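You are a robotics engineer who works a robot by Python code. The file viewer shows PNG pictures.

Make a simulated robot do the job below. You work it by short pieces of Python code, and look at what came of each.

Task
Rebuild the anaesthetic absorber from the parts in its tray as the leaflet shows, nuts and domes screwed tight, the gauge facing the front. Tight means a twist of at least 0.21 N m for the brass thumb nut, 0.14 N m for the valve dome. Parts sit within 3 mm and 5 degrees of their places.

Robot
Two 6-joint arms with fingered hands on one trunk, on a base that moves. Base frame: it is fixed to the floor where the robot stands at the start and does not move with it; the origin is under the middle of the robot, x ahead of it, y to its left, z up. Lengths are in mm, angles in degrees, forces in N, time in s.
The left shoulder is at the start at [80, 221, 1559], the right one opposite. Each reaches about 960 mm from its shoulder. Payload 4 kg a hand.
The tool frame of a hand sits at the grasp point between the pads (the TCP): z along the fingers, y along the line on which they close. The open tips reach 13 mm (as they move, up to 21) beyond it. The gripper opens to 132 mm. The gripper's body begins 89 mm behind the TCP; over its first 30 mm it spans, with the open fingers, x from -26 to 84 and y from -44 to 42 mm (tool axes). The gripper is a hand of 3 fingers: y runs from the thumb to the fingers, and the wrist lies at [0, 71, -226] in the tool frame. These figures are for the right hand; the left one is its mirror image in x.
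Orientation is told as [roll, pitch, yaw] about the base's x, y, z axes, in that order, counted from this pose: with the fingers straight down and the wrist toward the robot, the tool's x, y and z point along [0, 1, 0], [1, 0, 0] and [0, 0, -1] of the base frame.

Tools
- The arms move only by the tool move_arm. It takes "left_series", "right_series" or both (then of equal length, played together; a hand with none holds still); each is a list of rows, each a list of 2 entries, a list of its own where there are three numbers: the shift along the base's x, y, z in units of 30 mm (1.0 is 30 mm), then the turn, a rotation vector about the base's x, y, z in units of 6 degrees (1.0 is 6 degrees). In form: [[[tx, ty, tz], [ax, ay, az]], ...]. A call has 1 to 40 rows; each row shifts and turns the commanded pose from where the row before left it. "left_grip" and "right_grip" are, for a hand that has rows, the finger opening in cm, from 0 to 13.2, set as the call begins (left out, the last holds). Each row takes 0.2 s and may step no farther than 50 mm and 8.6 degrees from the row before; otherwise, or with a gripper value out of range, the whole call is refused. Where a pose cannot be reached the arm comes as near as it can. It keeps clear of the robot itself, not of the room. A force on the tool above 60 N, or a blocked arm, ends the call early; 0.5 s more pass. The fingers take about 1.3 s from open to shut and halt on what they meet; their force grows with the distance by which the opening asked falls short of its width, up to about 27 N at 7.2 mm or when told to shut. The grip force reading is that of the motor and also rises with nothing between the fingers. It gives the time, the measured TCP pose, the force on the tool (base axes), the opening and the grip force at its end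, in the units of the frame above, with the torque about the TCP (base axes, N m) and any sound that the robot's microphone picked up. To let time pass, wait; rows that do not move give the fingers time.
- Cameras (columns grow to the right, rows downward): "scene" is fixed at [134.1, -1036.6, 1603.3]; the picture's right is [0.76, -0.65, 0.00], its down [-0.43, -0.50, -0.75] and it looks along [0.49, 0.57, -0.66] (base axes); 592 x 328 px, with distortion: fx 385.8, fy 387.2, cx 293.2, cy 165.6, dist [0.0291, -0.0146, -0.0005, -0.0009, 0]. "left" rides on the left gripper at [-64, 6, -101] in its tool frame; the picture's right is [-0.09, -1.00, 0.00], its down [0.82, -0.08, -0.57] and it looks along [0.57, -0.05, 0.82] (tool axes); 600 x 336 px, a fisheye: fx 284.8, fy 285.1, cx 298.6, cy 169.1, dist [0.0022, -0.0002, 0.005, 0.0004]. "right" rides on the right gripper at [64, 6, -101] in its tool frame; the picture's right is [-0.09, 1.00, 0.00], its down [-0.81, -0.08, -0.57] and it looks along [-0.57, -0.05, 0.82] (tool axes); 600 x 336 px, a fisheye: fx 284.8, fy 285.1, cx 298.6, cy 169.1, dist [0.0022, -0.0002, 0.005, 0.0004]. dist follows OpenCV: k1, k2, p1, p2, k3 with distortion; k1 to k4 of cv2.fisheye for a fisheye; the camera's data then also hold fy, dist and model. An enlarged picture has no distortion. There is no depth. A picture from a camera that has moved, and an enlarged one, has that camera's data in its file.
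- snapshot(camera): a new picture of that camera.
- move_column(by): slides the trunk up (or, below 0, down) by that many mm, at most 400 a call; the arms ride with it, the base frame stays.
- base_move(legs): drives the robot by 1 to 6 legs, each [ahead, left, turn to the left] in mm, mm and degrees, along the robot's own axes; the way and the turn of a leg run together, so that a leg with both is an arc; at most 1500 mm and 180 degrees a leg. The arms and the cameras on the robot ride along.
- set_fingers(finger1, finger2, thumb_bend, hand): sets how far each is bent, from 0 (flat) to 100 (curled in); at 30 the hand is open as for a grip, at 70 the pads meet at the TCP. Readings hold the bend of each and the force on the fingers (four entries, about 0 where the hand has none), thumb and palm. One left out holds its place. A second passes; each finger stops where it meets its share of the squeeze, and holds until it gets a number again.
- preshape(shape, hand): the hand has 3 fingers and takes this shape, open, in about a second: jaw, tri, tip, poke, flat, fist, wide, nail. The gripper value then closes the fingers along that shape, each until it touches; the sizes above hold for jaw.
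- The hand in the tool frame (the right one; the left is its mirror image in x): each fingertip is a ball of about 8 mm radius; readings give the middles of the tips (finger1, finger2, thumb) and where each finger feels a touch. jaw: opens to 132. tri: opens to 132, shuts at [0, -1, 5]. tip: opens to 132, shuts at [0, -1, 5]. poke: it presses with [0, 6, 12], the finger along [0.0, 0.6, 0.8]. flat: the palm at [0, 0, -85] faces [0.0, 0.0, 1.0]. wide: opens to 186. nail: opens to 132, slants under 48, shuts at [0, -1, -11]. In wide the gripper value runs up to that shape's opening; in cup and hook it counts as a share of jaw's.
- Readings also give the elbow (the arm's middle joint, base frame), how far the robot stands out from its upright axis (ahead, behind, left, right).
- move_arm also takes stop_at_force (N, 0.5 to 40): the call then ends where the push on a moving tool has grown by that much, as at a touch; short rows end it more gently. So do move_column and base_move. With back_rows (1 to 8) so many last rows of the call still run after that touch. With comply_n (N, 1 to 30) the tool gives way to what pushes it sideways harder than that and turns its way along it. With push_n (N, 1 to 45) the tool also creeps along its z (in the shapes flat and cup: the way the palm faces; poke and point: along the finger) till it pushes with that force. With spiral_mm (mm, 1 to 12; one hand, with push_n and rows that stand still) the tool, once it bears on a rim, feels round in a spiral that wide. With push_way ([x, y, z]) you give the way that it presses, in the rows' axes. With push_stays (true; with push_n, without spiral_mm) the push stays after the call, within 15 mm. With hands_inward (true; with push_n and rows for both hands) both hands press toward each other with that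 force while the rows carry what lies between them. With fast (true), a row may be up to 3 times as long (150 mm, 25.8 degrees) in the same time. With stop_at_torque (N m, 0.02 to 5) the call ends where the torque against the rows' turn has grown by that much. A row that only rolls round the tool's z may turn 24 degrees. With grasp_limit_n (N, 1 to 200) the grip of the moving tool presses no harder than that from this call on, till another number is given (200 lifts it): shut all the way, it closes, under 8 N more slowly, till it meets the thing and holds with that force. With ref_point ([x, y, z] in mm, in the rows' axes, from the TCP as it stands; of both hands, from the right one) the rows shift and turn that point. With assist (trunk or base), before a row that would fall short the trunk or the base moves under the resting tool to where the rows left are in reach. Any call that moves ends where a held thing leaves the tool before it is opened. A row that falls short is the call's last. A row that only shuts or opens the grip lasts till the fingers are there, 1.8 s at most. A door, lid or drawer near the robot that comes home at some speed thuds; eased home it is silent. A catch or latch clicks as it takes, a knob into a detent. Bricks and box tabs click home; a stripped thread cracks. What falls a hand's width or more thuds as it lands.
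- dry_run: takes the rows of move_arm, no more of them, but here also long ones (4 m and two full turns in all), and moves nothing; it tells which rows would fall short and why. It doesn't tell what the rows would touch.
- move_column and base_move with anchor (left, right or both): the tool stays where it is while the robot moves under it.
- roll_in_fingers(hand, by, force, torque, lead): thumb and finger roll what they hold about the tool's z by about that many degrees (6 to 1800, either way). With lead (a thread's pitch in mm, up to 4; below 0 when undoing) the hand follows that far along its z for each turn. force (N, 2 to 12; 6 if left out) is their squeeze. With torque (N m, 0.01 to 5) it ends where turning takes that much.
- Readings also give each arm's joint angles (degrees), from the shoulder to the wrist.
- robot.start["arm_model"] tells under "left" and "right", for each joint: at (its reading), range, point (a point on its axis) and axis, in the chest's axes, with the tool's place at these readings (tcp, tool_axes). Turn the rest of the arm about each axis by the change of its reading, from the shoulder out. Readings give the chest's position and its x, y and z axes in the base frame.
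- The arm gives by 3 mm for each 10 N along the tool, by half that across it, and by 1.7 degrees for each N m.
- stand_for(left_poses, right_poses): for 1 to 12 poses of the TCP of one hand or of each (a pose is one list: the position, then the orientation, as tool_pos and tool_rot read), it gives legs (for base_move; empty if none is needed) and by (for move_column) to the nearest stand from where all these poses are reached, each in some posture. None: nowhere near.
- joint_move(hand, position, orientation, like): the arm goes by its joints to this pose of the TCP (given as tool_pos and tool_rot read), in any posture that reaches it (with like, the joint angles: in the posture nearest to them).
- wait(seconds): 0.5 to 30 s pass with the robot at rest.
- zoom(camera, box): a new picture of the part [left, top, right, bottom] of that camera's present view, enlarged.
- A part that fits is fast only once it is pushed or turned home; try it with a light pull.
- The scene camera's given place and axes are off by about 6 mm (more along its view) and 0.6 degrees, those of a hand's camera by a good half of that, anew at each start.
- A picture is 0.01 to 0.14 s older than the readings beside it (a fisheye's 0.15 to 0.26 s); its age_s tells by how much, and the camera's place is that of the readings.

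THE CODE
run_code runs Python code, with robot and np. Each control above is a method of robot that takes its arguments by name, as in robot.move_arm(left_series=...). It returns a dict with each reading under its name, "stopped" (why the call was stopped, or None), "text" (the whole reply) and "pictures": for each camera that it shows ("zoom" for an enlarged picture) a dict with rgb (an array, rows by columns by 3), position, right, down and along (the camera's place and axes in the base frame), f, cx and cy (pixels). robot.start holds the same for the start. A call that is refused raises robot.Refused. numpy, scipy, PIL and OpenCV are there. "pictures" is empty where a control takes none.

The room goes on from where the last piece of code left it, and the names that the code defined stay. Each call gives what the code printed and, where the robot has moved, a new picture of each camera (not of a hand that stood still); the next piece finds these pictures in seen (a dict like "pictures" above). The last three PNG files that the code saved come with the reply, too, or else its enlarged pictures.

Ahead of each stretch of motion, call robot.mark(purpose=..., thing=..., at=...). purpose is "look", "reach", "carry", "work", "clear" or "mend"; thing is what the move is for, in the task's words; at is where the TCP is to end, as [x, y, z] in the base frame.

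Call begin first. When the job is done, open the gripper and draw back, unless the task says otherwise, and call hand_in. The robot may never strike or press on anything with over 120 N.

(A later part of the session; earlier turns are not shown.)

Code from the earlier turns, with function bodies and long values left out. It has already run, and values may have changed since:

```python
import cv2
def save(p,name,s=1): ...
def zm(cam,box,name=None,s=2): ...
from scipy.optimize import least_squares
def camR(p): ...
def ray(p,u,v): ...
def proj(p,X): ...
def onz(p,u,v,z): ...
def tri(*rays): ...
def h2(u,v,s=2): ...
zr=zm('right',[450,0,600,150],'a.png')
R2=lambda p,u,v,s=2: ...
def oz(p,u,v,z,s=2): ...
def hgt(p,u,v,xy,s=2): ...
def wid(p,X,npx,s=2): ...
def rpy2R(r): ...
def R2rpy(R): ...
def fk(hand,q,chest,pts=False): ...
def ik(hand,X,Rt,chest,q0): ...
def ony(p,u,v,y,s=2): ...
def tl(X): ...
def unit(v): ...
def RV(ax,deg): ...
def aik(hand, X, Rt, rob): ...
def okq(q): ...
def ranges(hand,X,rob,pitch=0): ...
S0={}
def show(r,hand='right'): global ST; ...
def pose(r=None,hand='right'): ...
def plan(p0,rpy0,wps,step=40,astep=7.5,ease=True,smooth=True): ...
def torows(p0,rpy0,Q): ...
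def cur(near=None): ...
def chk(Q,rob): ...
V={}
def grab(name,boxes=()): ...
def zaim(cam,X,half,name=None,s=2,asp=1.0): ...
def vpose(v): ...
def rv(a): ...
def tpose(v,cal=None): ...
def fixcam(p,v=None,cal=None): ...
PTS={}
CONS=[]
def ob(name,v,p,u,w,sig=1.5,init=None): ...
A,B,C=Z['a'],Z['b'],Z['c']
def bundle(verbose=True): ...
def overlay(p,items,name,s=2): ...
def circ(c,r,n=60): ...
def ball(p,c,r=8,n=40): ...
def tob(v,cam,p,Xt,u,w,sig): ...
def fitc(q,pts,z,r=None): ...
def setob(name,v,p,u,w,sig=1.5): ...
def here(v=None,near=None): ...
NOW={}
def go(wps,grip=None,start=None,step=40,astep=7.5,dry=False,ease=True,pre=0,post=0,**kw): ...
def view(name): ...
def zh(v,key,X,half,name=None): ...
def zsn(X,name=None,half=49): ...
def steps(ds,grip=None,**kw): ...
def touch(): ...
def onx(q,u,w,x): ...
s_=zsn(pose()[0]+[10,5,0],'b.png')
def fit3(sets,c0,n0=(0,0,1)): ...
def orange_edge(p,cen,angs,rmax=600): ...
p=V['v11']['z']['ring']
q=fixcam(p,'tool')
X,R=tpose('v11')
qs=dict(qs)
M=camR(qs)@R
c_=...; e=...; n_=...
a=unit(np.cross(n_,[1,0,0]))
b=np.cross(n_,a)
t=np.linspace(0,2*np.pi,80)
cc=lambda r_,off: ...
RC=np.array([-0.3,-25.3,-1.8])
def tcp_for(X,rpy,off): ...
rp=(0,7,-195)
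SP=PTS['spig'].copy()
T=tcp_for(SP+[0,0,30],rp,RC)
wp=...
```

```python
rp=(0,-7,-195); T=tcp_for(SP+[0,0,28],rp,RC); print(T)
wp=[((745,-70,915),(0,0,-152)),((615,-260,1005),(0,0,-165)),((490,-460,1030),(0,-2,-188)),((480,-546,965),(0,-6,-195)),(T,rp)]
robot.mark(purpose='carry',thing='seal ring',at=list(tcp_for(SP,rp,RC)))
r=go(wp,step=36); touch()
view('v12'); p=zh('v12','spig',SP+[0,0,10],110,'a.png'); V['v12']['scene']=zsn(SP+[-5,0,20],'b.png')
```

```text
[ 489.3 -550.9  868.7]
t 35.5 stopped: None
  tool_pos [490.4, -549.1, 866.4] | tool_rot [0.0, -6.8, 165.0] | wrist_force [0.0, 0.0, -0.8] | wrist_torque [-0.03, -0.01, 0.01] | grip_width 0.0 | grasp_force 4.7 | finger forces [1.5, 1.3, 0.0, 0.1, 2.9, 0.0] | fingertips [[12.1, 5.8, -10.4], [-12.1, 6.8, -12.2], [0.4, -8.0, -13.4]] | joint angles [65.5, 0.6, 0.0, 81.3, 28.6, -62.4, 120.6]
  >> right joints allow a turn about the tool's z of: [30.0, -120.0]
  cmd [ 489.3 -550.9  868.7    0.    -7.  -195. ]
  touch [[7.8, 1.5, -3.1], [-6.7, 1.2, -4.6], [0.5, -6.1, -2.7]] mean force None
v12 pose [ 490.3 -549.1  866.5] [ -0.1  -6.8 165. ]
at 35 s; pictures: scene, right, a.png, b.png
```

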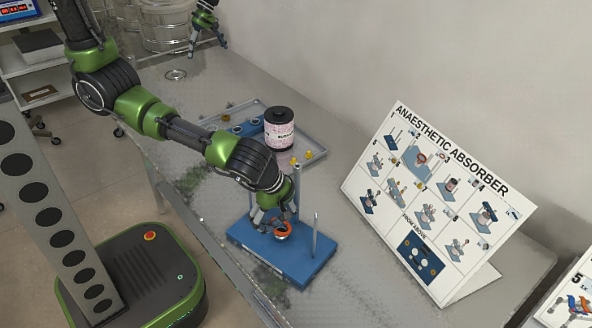

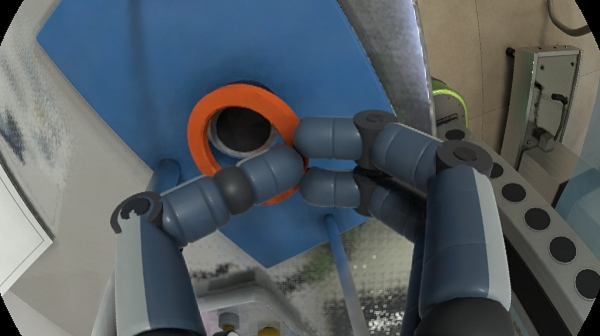

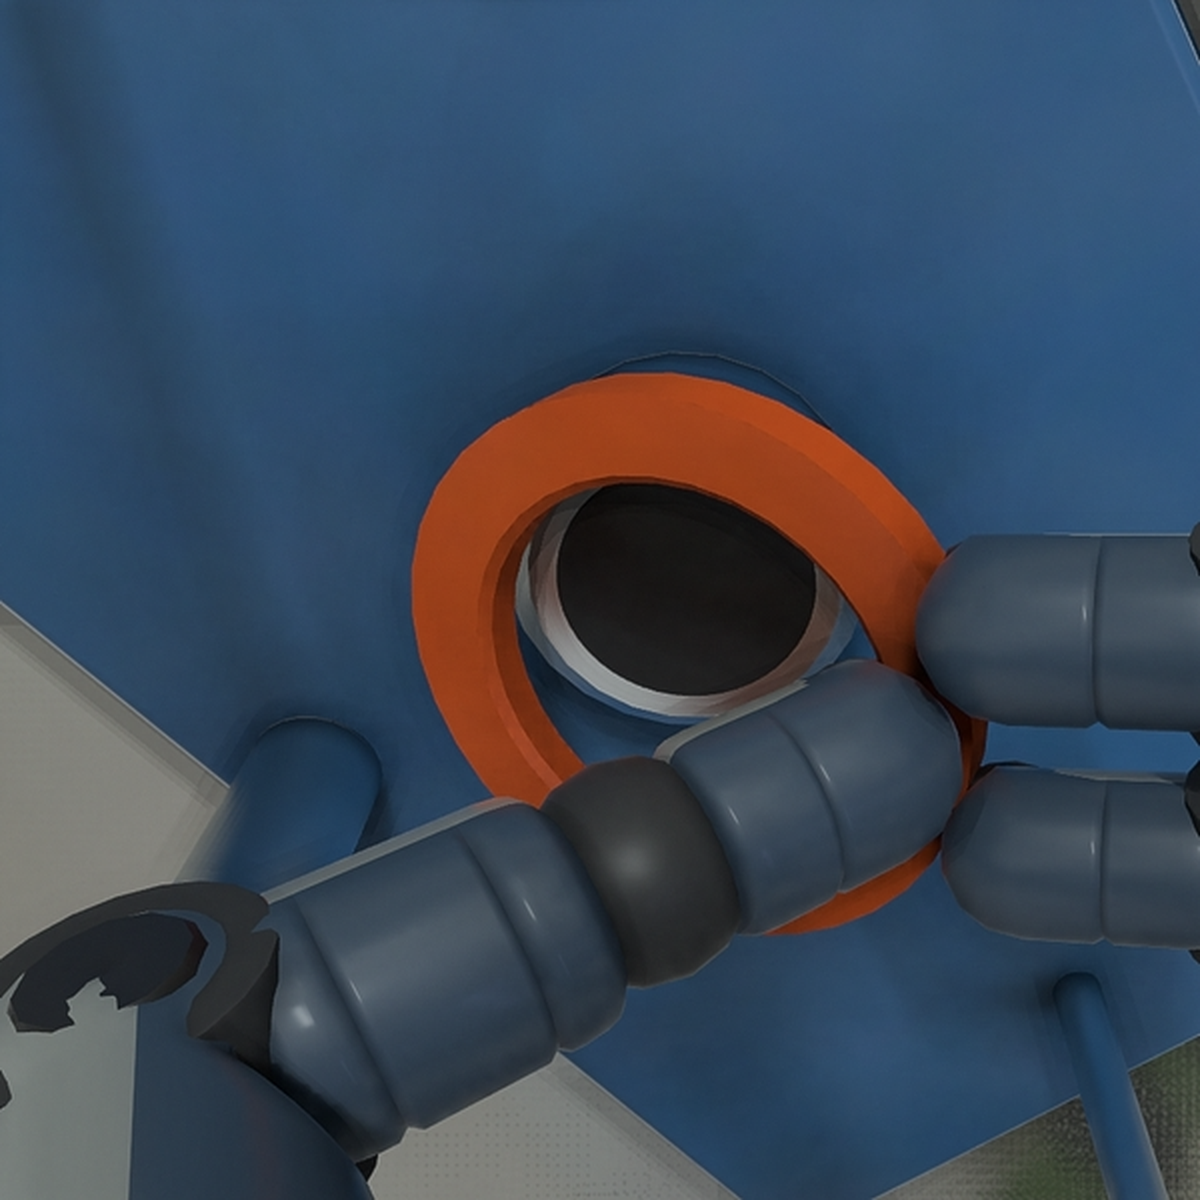

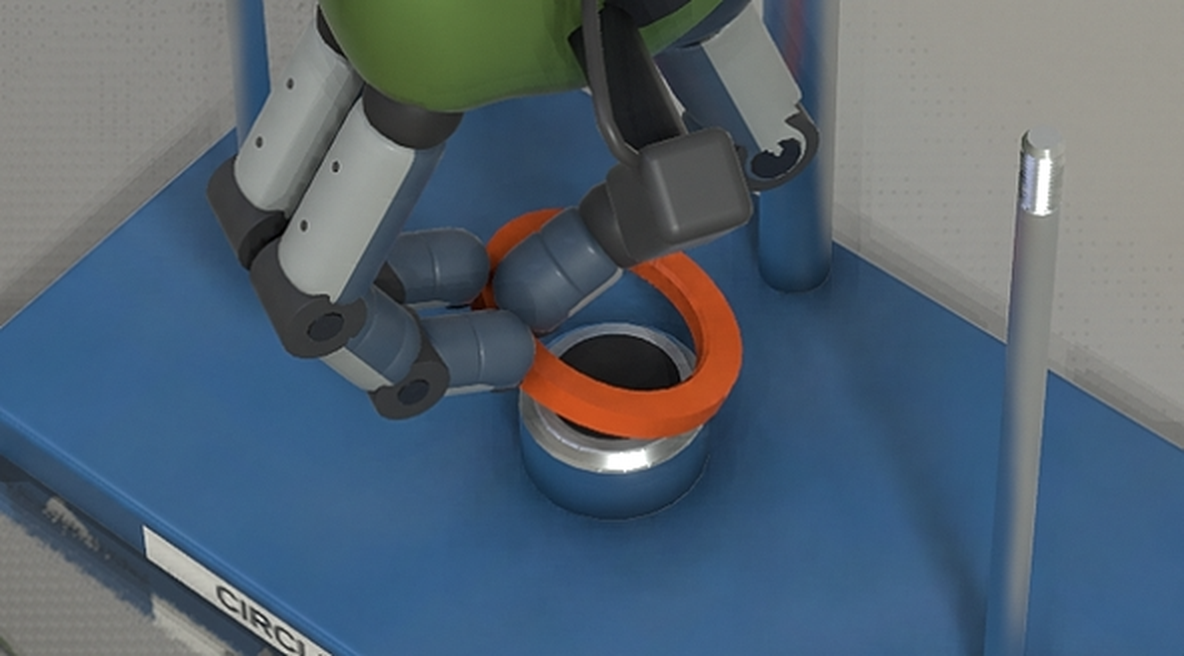

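```python
def totool(q,v):
    X,R=tpose(v); q=dict(q); M=camR(q)@R; q['position']=R.T@(q['position']-X); q['right'],q['down'],q['along']=M; return q
def circ3(c,n,r_,k=80):
    a=unit(np.cross(n,[1,0.1,0.05])); b=np.cross(n,a); t=np.linspace(0,2*np.pi,k); return c+r_*(np.outer(np.cos(t),a)+np.outer(np.sin(t),b))
p=V['v12']['z']['spig']; q=fixcam(p,'v12')
c_=fitc(q,[(557,570),(690,696),(816,592),(590,650),(780,668),(585,503)],839.4); print(c_); setob('spig','v12',p,*c_[3],3)
q0=fixcam(zr,'v0'); c_=fitc(q0,[(945,750),(1072,638),(1099,668),(972,780),(990,680),(1050,740)],839.4); print(c_); setob('spig','v0',zr,*c_[3],3)
qc=fixcam(C); c_=fitc(qc,[(477,378),(543,328),(610,379),(543,431)],839.4); print(c_); setob('spig',None,C,*c_[3],1.5)
pa=zh('v12','cBR',PTS['cBR'],30,'a.png'); pb=zh('v12','cBL',(562,-421,818),30,'b.png'); save(S0['cBL'],'c.png',2)
```

```text
(array([ 514.6, -556.3,  839.4]), np.float64(14.18), 0.21, array([689.7, 586.2]))
(array([ 513.7, -557.1,  839.4]), np.float64(14.52), 0.75, array([1018.9,  712.5]))
(array([ 513.8, -557.3,  839.4]), np.float64(13.95), 0.14, array([543.5, 378.9]))
at 35 s; pictures: a.png, b.png, c.png
```

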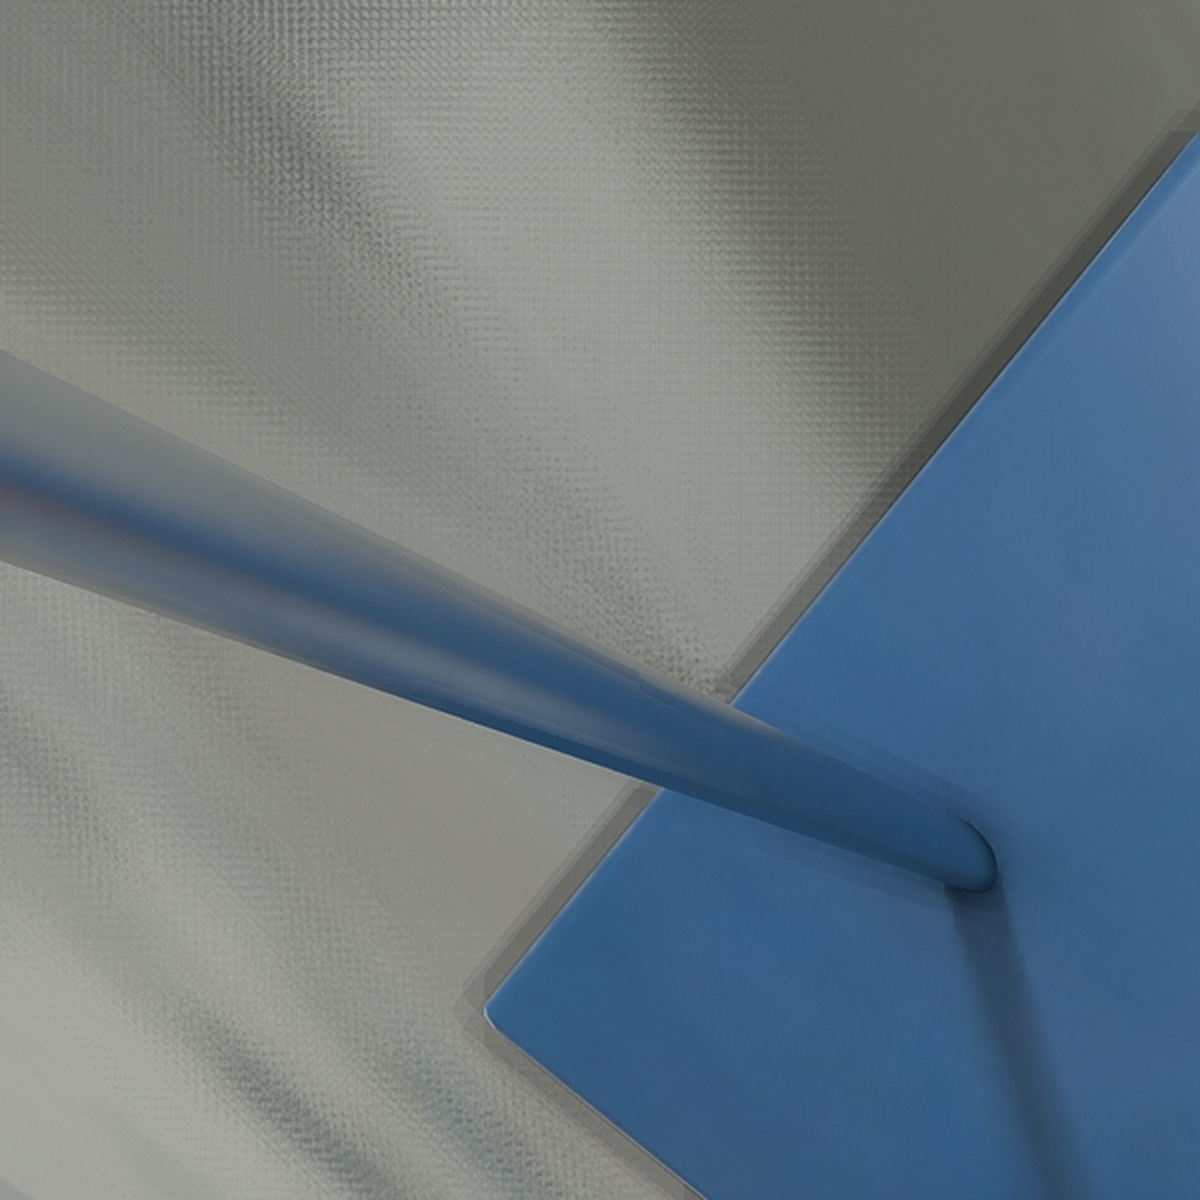

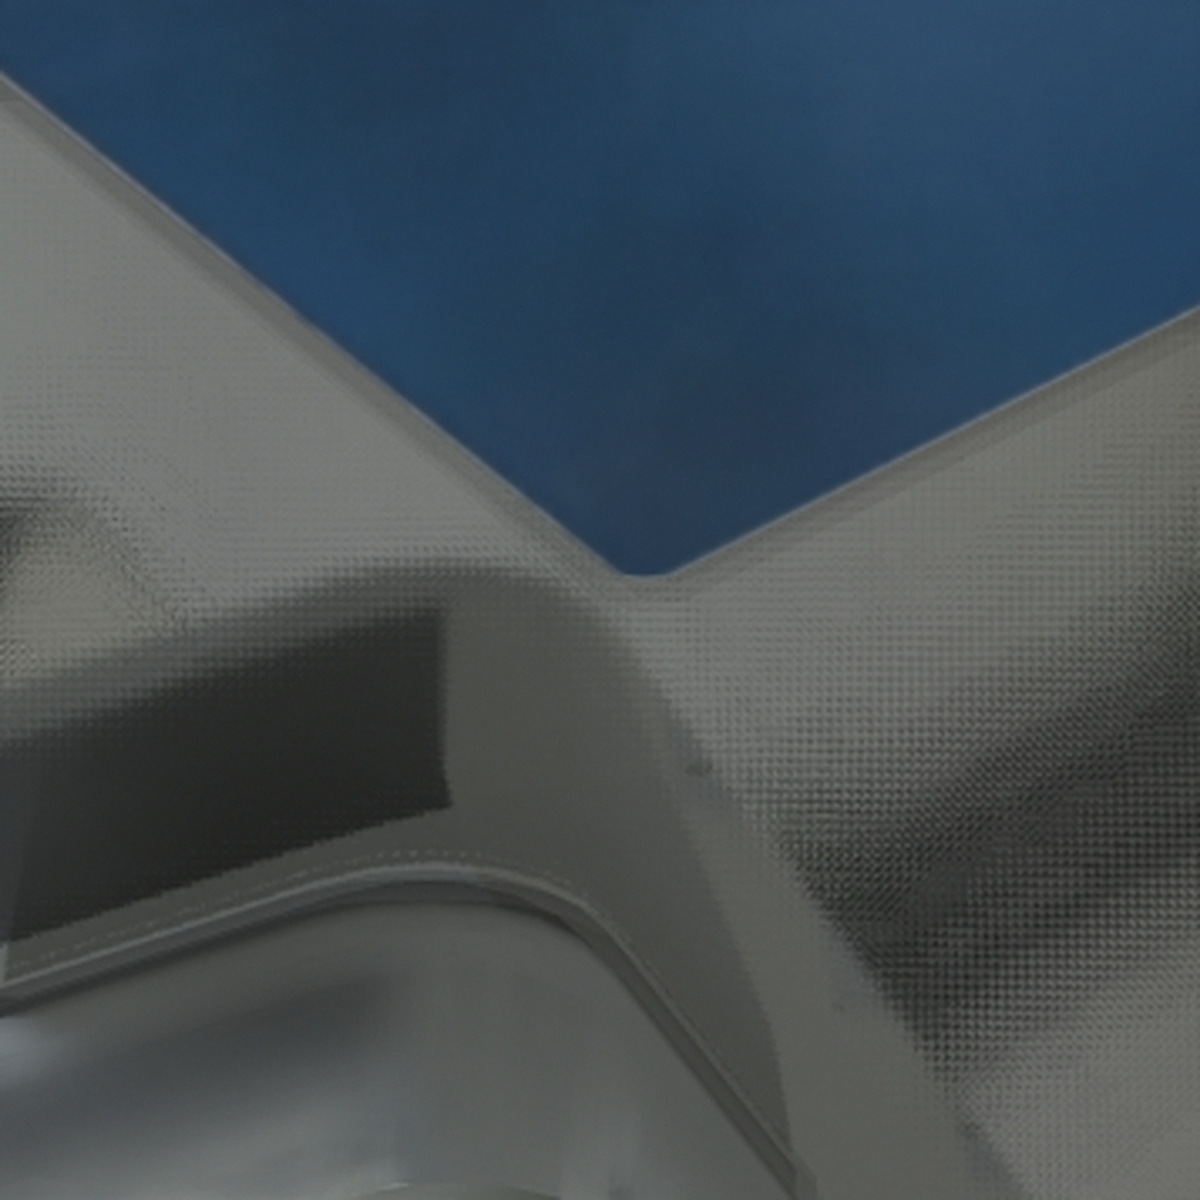

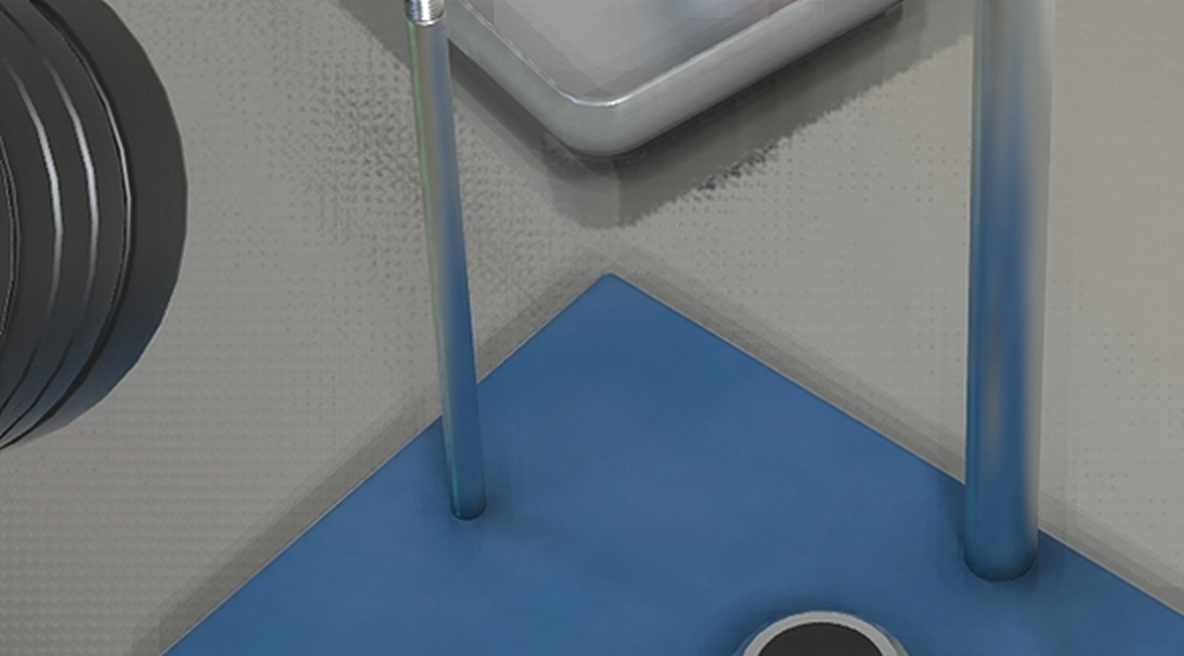

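```python
z12=V['v12']['z']
ob('cBR','v12',z12['cBR'],484,1014,4); ob('cBL',None,S0['cBL'],610,273,2); ob('cBL','v12',z12['cBL'],641,581,8)
ob('fR','v12',z12['cBR'],953,853,4); ob('fR',None,S0['cBR'],385,499,2); ob('fR','v0',zr,768,1055,4)
ob('fL','v12',z12['spig'],1077,991,3); ob('fL',None,S0['cBL'],468,506,2)
ob('fP','v12',z12['spig'],314,768,4); ob('fP',None,S0['cBL'],1001,554,2)
CONS.append(lambda P:np.array([P['fR'][2]-P['fL'][2],P['fR'][2]-P['fP'][2],P['cBR'][2]-P['cBL'][2]])/0.4)
CONS.append(lambda P:((P['fR']+P['fL'])/2-P['spig'])[:2]/0.3)
bundle()
ph=zh('v12','spig2',SP+[0,0,10],110); ps=zsn(SP+[-5,0,20])
print('changed',np.abs(ph['rgb'].astype(int)-z12['spig']['rgb']).mean())
q=fixcam(ph,'v12'); qs=fixcam(ps)
c_,n_,e=fit3([(q,[(412,590),(430,690),(490,793),(640,394),(760,430),(860,505),(985,745),(880,902),(790,935)],29,0),(qs,[(545,209),(487,245),(700,268),(742,335),(630,421),(560,393)],29,0),(qs,[(650,438),(560,411)],29,-5.5),(q,[(650,373),(800,412)],29,-5.5)],SP+[0,0,25])
print(c_,(n_*100).round(1),e,np.degrees(np.arccos(n_[2])))
overlay(q,[circ3(c_,n_,29),circ3(c_-5.5*n_,n_,29),circ3(c_-n_,n_,21)],'a.png'); overlay(qs,[circ3(c_,n_,29),circ3(c_-5.5*n_,n_,29),circ3(c_-n_,n_,21)],'b.png')
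X,R=tpose('v12'); print('tool',R.T@(c_-X),(R.T@n_*100),X,R2rpy(R))
```

```text
cost 36.8 hand [-1.98, -0.86, -3.25, 0.14, -0.29, 0.05] scene [-3.58, -1.17, 2.33, 0.31, 0.52, -0.12]
  v0 [0.41, -0.22, 0.53, 0.03, -0.01, -0.08]
  v1 [0.19, 0.41, 0.37, 0.05, 0.0, 0.16]
  v12 [-0.31, -0.03, -0.81, 0.02, 0.02, -0.03]
  v2 [0.68, -0.56, -1.57, -0.09, -0.04, -0.03]
  v3 [-0.91, 0.44, 1.17, 0.0, 0.02, 0.0]
  nut1 [702.6 -17.  820.4]; holeN [ 614.4 -126.1  831.2]; c1 [595.3 -97.9 831. ]; c2 [ 593.7 -153.4  830.5]; nut2 [ 629.  -271.5  820.5]; ring [818.9 -24.6 811.6]; dome1 [631.  -39.1 815.3]; seatF [ 750.7 -129.   839.5]; spig [ 513.6 -557.7  841.1]; lab [ 427.6 -508.8  818.4]; cFR [ 466.8 -692.6  820.5]; cBR [ 609.8 -663.7  820.5]; cFL [ 417.7 -451.2  820.4]; cBL [ 561.2 -422.5  820.6]; fR [ 533.5 -655.5  822.5]; fL [ 493.8 -460.   822.5]; fP [ 574.1 -545.8  822.5]
  big: [('ring', 'v2', array([7.7, 0.4])), ('nut1', 'v3', array([ 8.3, -0.8])), ('ring', 'v3', array([-9. ,  0.4])), ('fR', 'v12', array([ 5.9, -1.3])), ('fR', 'v0', array([-5.9,  0.9])), ('tip', 'tool', 'right', array([-4.2, -1.5])), ('tip', 'tool', 'right', array([-9.9, 12.9])), ('tip', 'v3', 'scene', array([-0.1, -4.6])), ('tip', 'v3', 'scene', array([-1.5, -4.8])), ('tip', 'tool', 'right', array([-5.5,  5.8]))]
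changed 4.157172222222222
[ 513.9 -556.9  863.6] [ 37.2 -15.   91.6] [-0.5 -0.3 -0.2 -0.1 -0.1 -0.4  1.  -0.8 -0.3  0.5 -0.1  0.3  0.5  0.8  0.5 -0.3 -1.3 -0.   0.3] 23.661397209131074
tool [  1.3 -25.1  -0.9] [  4.7 -28.6 -95.7] [ 490.  -549.1  865.7] [ -0.1  -6.8 165. ]
at 35 s; pictures: a.png, b.png
```

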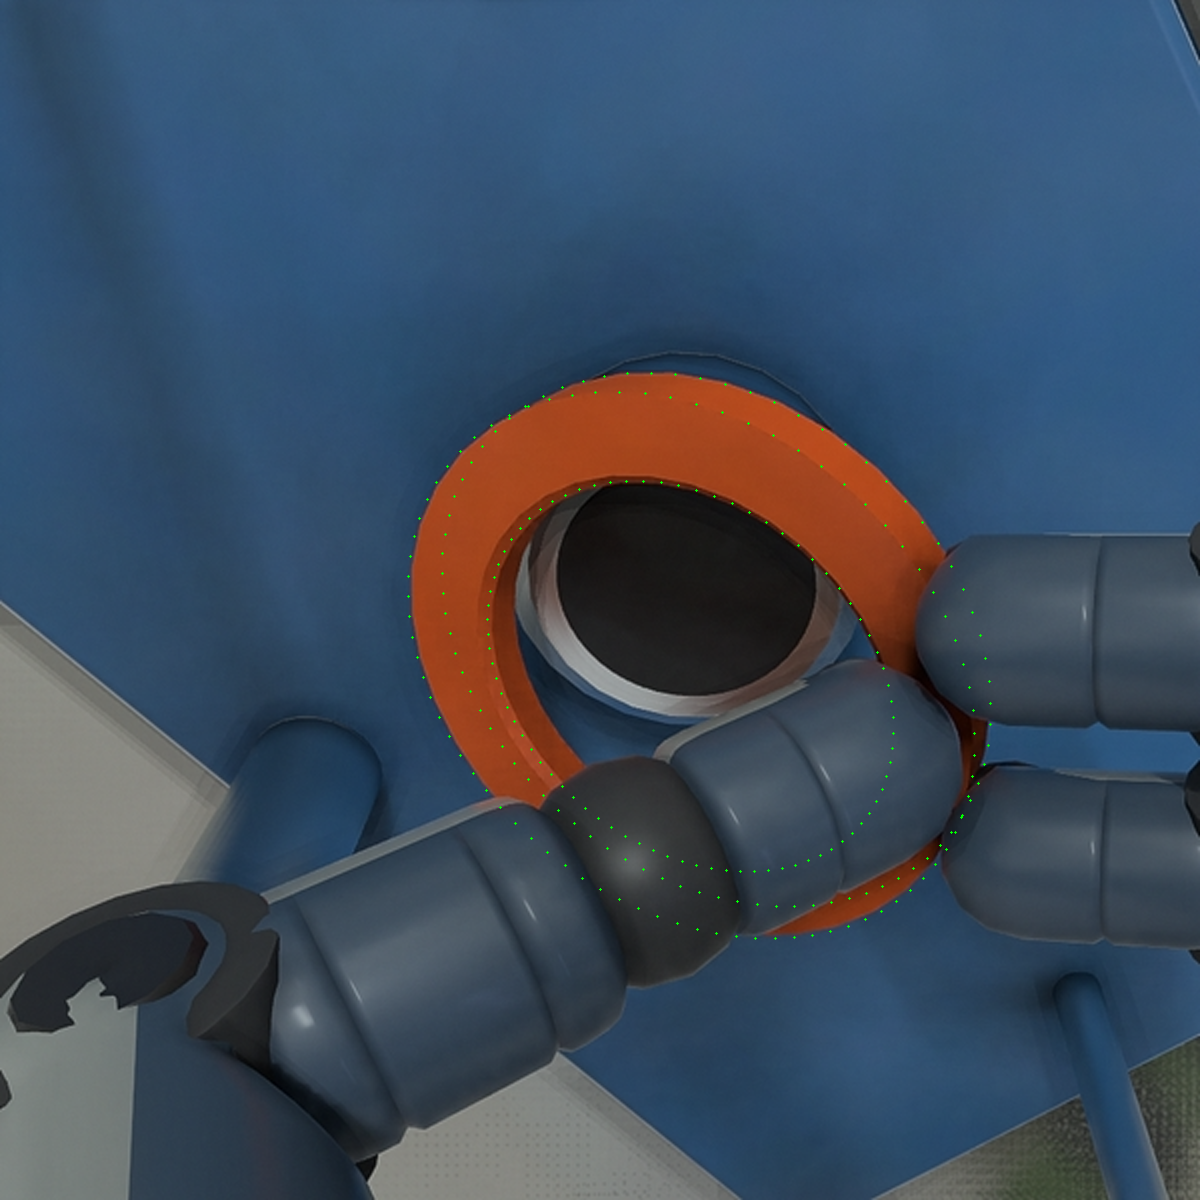

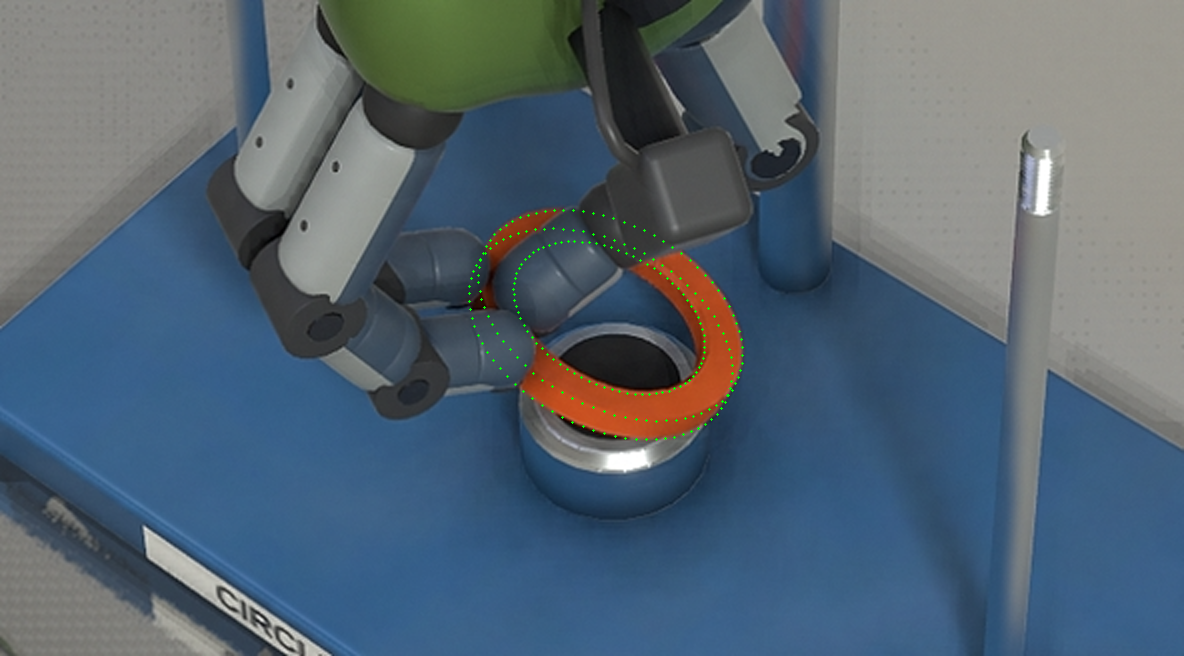

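```python
SP=PTS['spig'].copy(); NOW['pose']=here('v12',-195)
rp=(0,3,-195); RC=np.array([1.2,-24.3,1.7]); T=tcp_for([514.7,-558.0,840.3],rp,RC); print(T)
robot.mark(purpose='carry',thing='seal ring',at=list(T))
r=go([(T+[0.5,0,11],(0,2,-195)),(T,rp)],step=5,astep=3.5,ease=False,stop_at_force=3); touch()
view('v13'); p=zh('v13','spig',SP,110,'a.png'); V['v13']['scene']=zsn(SP+[-5,0,5],'b.png')
```

```text
[ 491.5 -550.5  840.7]
t 37.1 stopped: None
  tool_pos [492.1, -550.8, 842.5] | tool_rot [0.1, 2.7, 165.1] | wrist_force [0.6, 0.3, -0.3] | wrist_torque [0.03, -0.01, 0.01] | grip_width 0.0 | grasp_force 5.2 | finger forces [1.7, 1.1, 0.0, 0.0, 2.8, 0.0] | fingertips [[12.1, 5.8, -10.4], [-12.6, 6.7, -11.9], [0.4, -8.0, -13.4]] | joint angles [70.1, -1.0, 0.0, 77.3, 41.9, -56.3, 107.2]
  >> right joints allow a turn about the tool's z of: [40.0, -310.0]
  cmd [ 491.5 -550.5  840.7    0.     3.  -195. ]
  touch [[6.4, 1.2, -4.2], [-7.1, 1.7, -4.5], [0.7, -5.5, -2.5]] mean force None
v13 pose [ 491.6 -551.4  843.6] [  0.1   2.7 165.1]
at 37 s; pictures: scene, right, a.png, b.png
```

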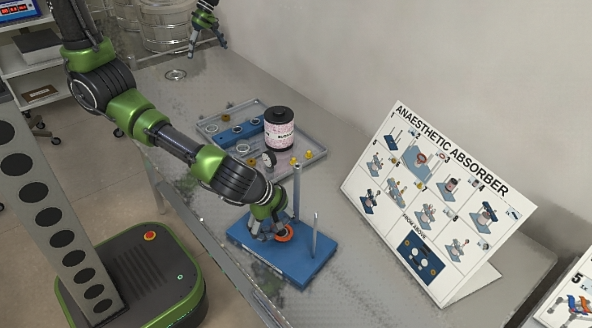

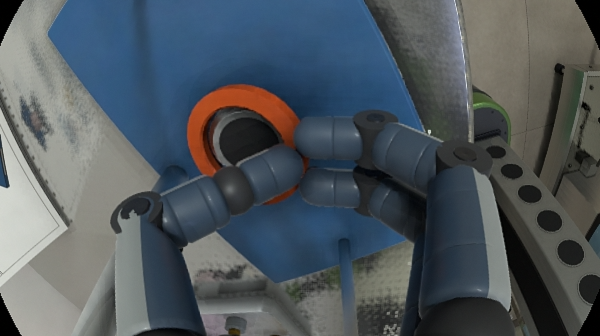

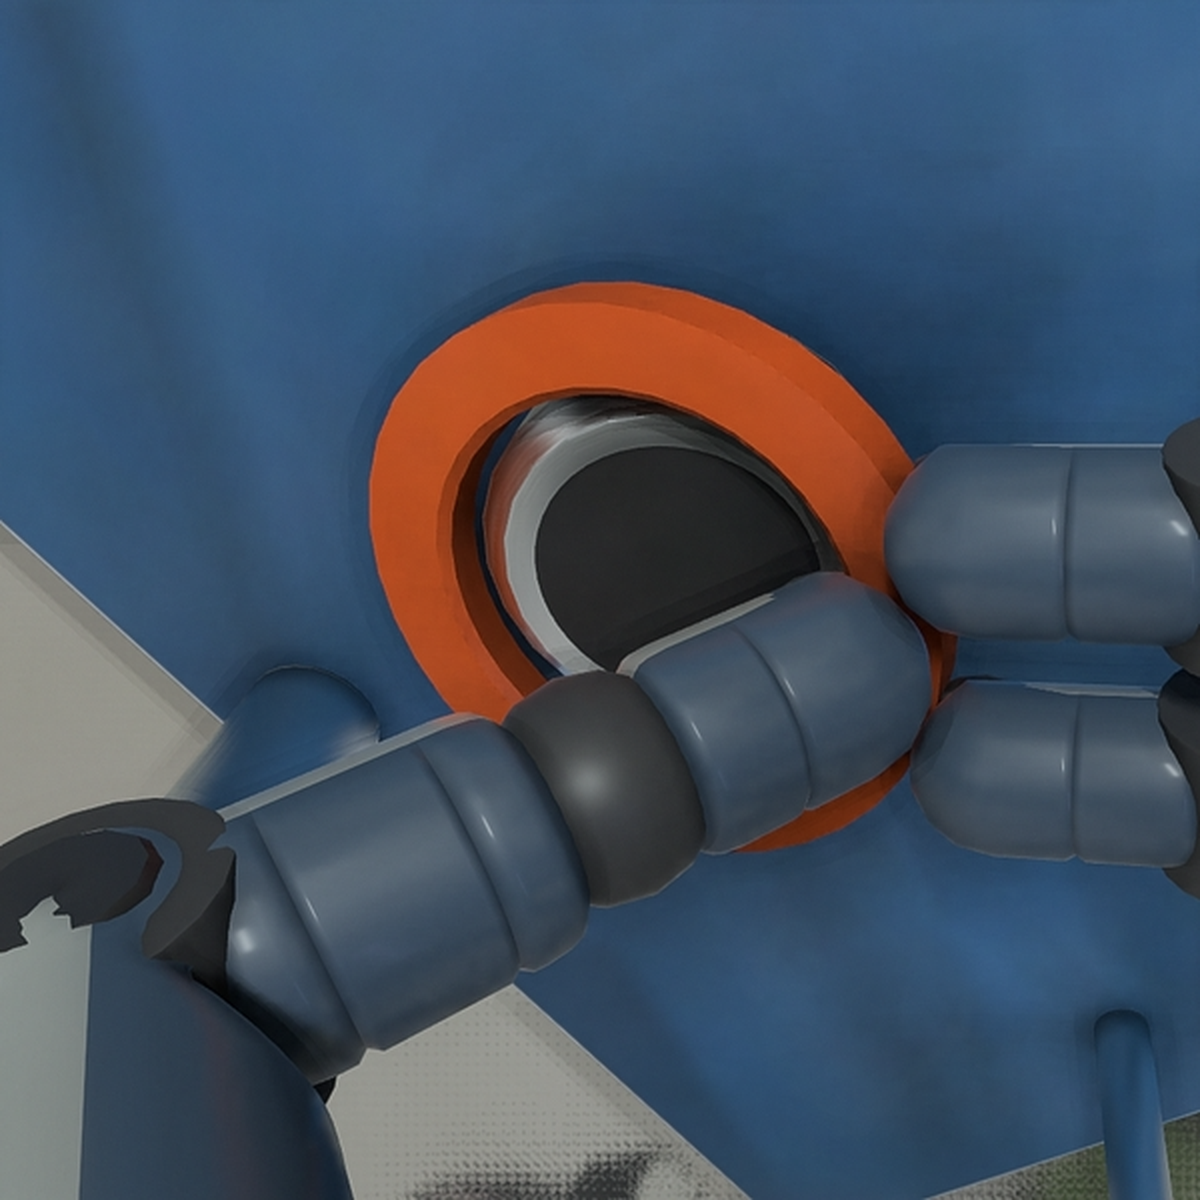

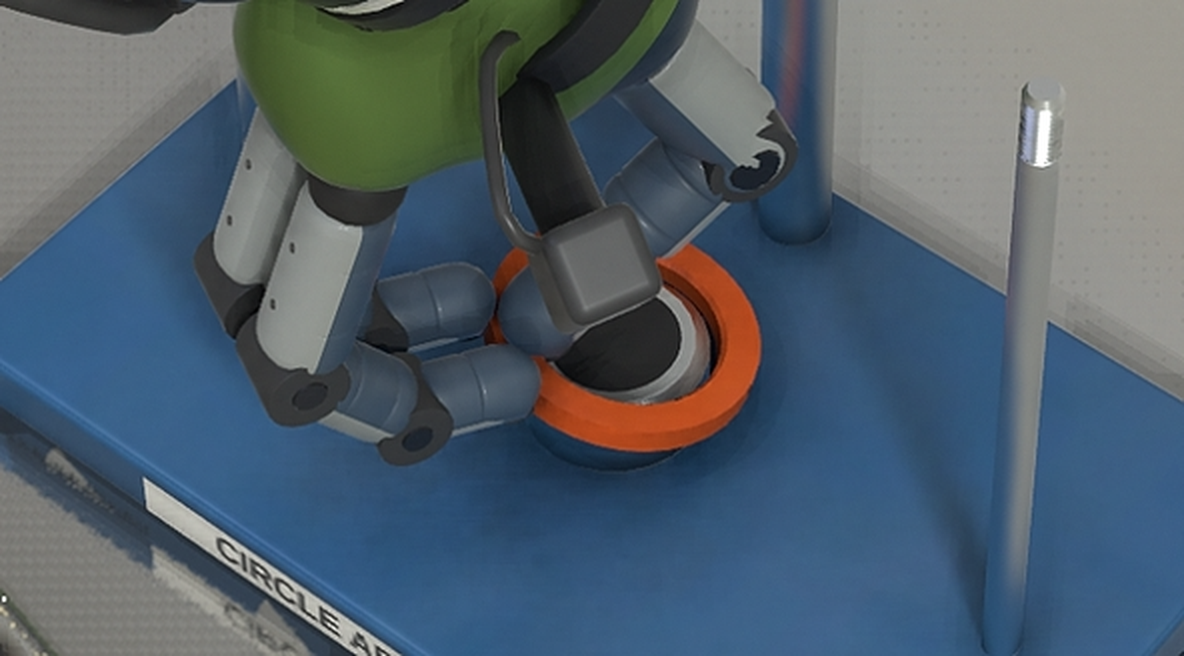

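```python
r=steps([[-1.5,0.4,-1.5]])
robot.mark(purpose='clear',thing='seal ring',at=[488,-550,850])
r=steps([0,0,0,[0,0,3]],grip=1.6); touch()
view('v14'); p=zh('v14','spig',SP,110,'a.png'); V['v14']['scene']=zsn(SP+[-5,0,5],'b.png')
```

```text
t 37.6 stopped: None
  tool_pos [490.9, -551.1, 839.8] | tool_rot [0.2, 2.7, 165.0] | wrist_force [0.1, -0.6, 0.3] | wrist_torque [0.02, -0.04, -0.02] | grip_width 0.0 | grasp_force 5.1 | finger forces [1.9, 1.5, 0.0, 0.0, 3.4, 0.0] | fingertips [[12.1, 5.8, -10.4], [-12.6, 6.7, -11.9], [0.4, -8.0, -13.4]] | joint angles [70.1, -1.1, 0.0, 77.0, 42.1, -56.1, 106.8]
  >> right joints allow a turn about the tool's z of: [40.0, -310.0]
t 39.7 stopped: None
  tool_pos [490.2, -549.7, 844.6] | tool_rot [0.2, 2.7, 165.1] | wrist_force [-0.3, 1.2, -0.3] | wrist_torque [0.0, 0.0, 0.02] | grip_width 15.0 | grasp_force 0.0 | finger forces [0.0, 0.0, 0.0, 0.0, 0.0, 0.0] | fingertips [[11.9, 16.2, -11.1], [-11.3, 16.2, -12.0], [-0.9, -17.2, -12.5]] | joint angles [70.2, -1.4, 0.0, 77.9, 41.8, -56.6, 107.2]
  >> right joints allow a turn about the tool's z of: [40.0, -310.0]
  touch None mean force None
v14 pose [ 490.2 -550.2  844.6] [  0.2   2.7 165.1]
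at 40 s; pictures: scene, right, a.png, b.png
```

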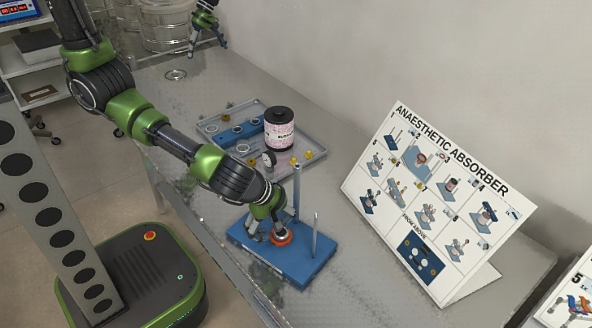

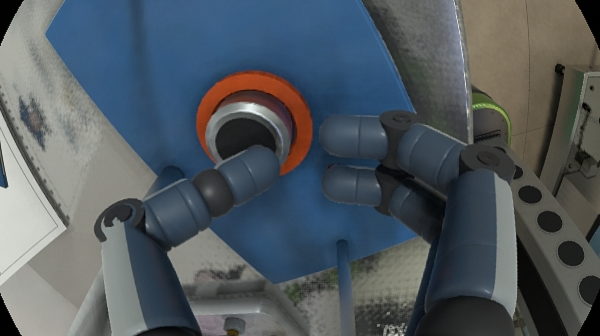

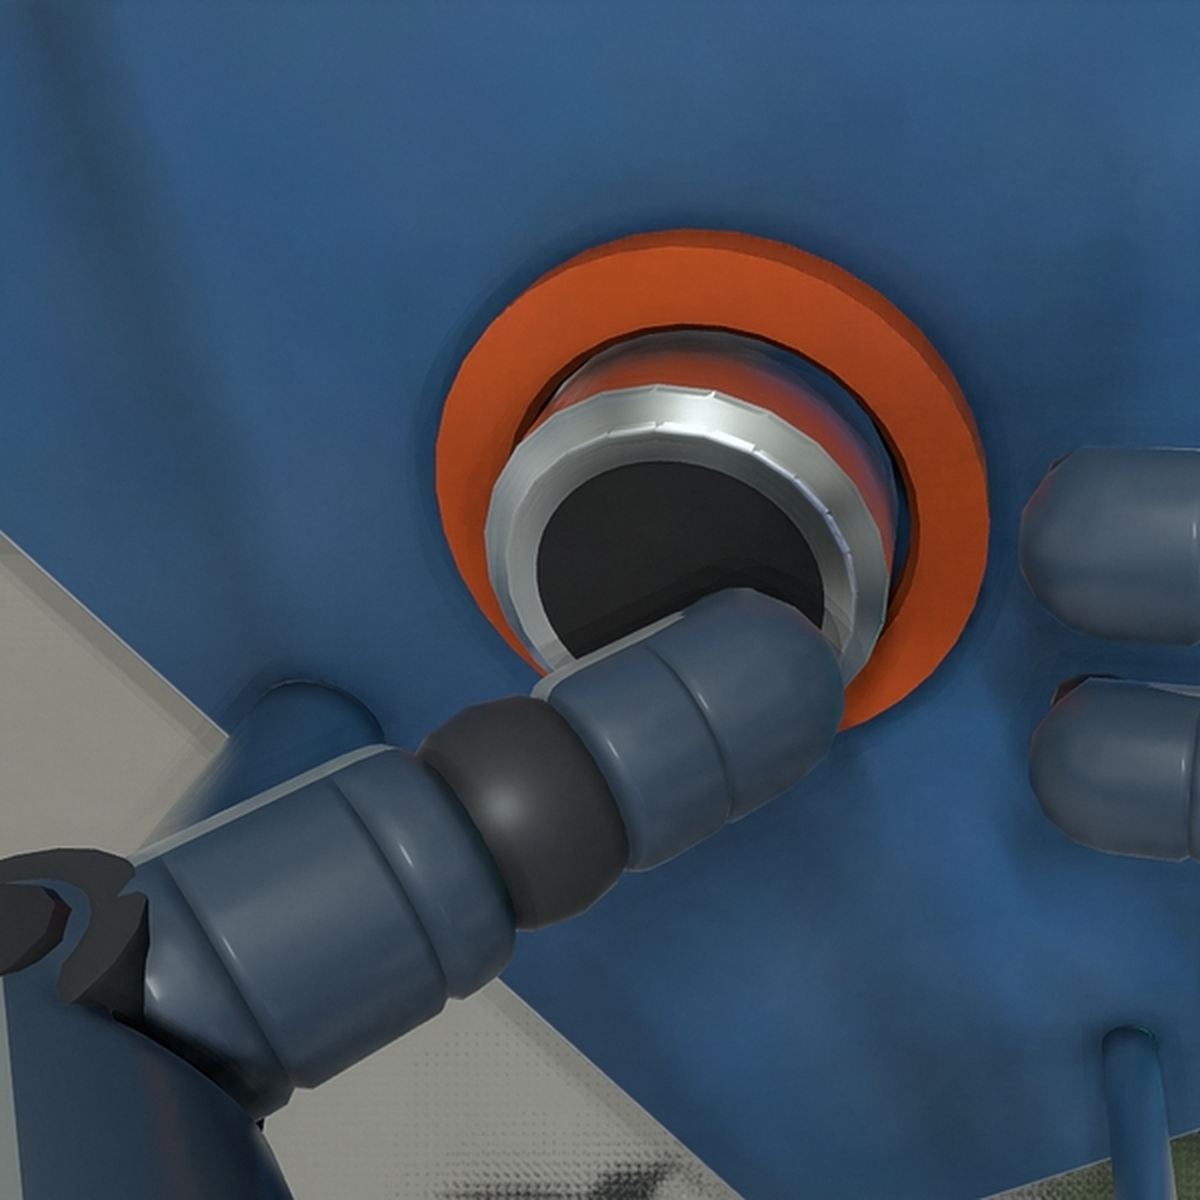

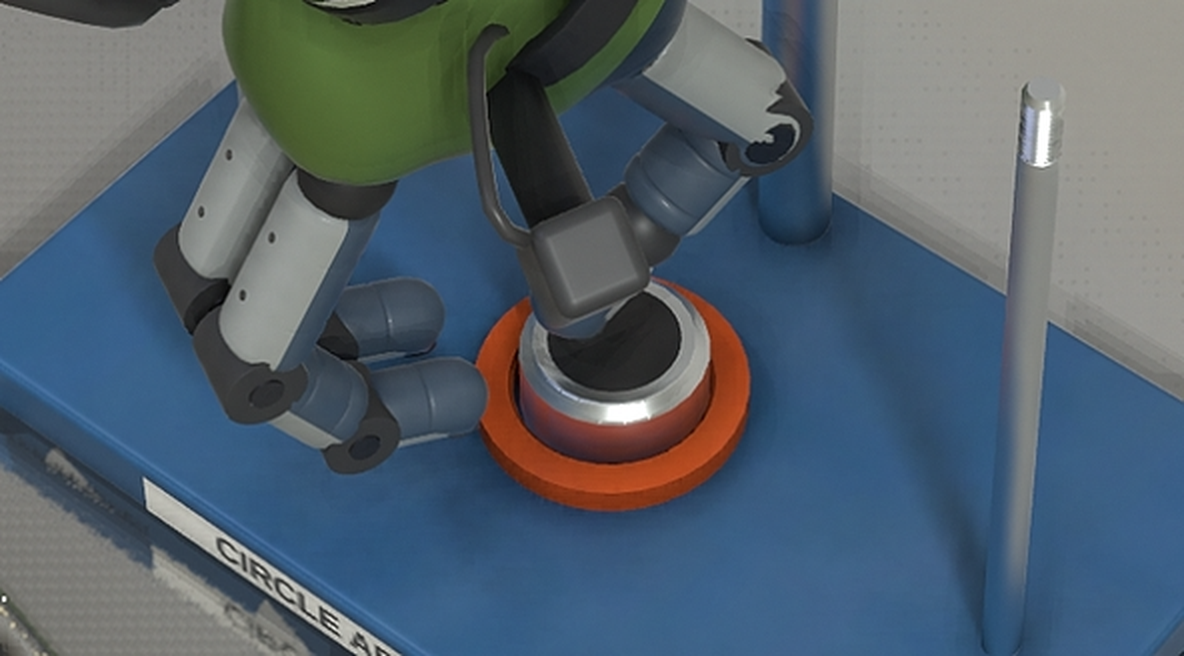

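```python
qa=fixcam(A); qb=fixcam(B); q2=fixcam(V['v2']['z']['nut2'],'v2')
for z in (803,805,807): print(z,fitc(qb,[(389,100),(558,204),(728,105),(450,178),(670,176)],z)[:3],fitc(q2,[(152,790),(250,936),(185,600),(280,430),(175,880)],z)[:3])
s3=V['v3']['scene']; q3=fixcam(s3)
for z in (916,920,924): print(z,fitc(q3,[(709,452),(890,346),(1074,450),(890,551)],z)[:3],fitc(q2,[(705,650),(830,830),(740,450),(870,160)],z)[:3])
print('boss top',hgt(q3,890,396,(763,-246)),'cap edge',hgt(q3,890,449,(763,-246)))
qs=fixcam(S0['rodL']); save(S0['rodL'],'a.png',2)
print('rodL top',hgt(qb,186,436,PTS['fL']),'rodR top',hgt(fixcam(C),962,135,PTS['fR']),'post top',hgt(qb,772,360,PTS['fP']))
NOW['pose']=here('v14',-195)
wp=[((478,-546,930),(0,0,-195)),((478,-480,1025),(0,0,-190)),((620,-330,1020),(0,0,-176)),((763,-246,975),(0,0,-166))]
go(wp,dry=True)
```

```text
803 (array([ 767.4, -239.1,  803. ]), np.float64(48.04), 0.44) (array([ 763.7, -245.8,  803. ]), np.float64(49.72), 0.14)
805 (array([ 765.8, -241.1,  805. ]), np.float64(47.92), 0.44) (array([ 764.3, -244.5,  805. ]), np.float64(49.33), 0.14)
807 (array([ 764.2, -243.1,  807. ]), np.float64(47.8), 0.44) (array([ 765. , -243.2,  807. ]), np.float64(48.94), 0.14)
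916 (array([ 770.2, -236.1,  916. ]), np.float64(47.74), 0.06) (array([ 761.4, -244. ,  916. ]), np.float64(45.54), 0.16)
920 (array([ 766.5, -240.8,  920. ]), np.float64(47.46), 0.06) (array([ 763.9, -239.4,  920. ]), np.float64(44.23), 0.16)
924 (array([ 762.7, -245.4,  924. ]), np.float64(47.18), 0.06) (array([ 766.3, -234.7,  924. ]), np.float64(42.93), 0.15)
boss top [ 762.4 -245.5  939.4] cap edge [ 762.2 -245.4  923.1]
rodL top [ 494.1 -460.2  987.5] rodR top [ 533.3 -655.2  987.4] post top [ 574.2 -545.9 1020.3]
[ 486. -550.  864.    0.    2. -195.] [ 70.  -2.   0.  82.  39. -60. 111.] 590 
[ 480. -548.  903.    0.    0. -195.] [ 70.  -4.   0.  91.  35. -66. 116.] 557 
[ 478. -544.  942.    0.    0. -195.] [ 70.  -5.   0.  99.  34. -72. 121.] 525 
[ 478. -529.  978.    0.    0. -194.] [ 69.  -7.   0. 107.  33. -77. 124.] 489 
[ 478. -505. 1010.    0.    0. -192.] [ 68.  -9.   0. 114.  32. -82. 126.] 453 
[ 479. -471. 1025.    0.    0. -189.] [ 66. -13.   0. 121.  32. -84. 127.] 422 
[ 498. -437. 1025.    0.    0. -186.] [ 59. -16.   0. 123.  31. -82. 129.] 410 
[ 525. -408. 1024.    0.    0. -184.] [ 52. -17.   0. 124.  29. -79. 134.] 407 
[ 555. -382. 1023.    0.    0. -181.] [ 44. -17.   0. 123.  26. -76. 138.] 409 
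[ 585. -357. 1022.    0.    0. -179.] [ 36. -15.   0. 122.  24. -74. 143.] 416 
[ 616. -333. 1020.    0.    0. -176.] [ 29. -13.   0. 119.  21. -73. 147.] 428 
[ 648. -310. 1016.    0.    0. -174.] [ 23. -10.   0. 116.  19. -71. 150.] 445 
[ 680. -289. 1007.    0.    0. -171.] [ 18.  -6.   0. 111.  18. -69. 153.] 468 
[ 713. -270.  995.    0.    0. -169.] [ 14.  -2.   0. 105.  17. -67. 154.] 496 
[ 746. -253.  982.    0.    0. -167.] [ 11.   2.   0.  98.  17. -64. 154.] 527 
[ 763. -246.  975.    0.    0. -166.] [  9.   4.   0.  94.  17. -62. 154.] 544 
16 every row is in reach
right fingertips at the last pose, as now bent (base frame): [[750.0, -262.0, 985.0], [744.0, -238.0, 985.0], [779.0, -242.0, 986.0]]
at 40 s; pictures: scene, a.png
```

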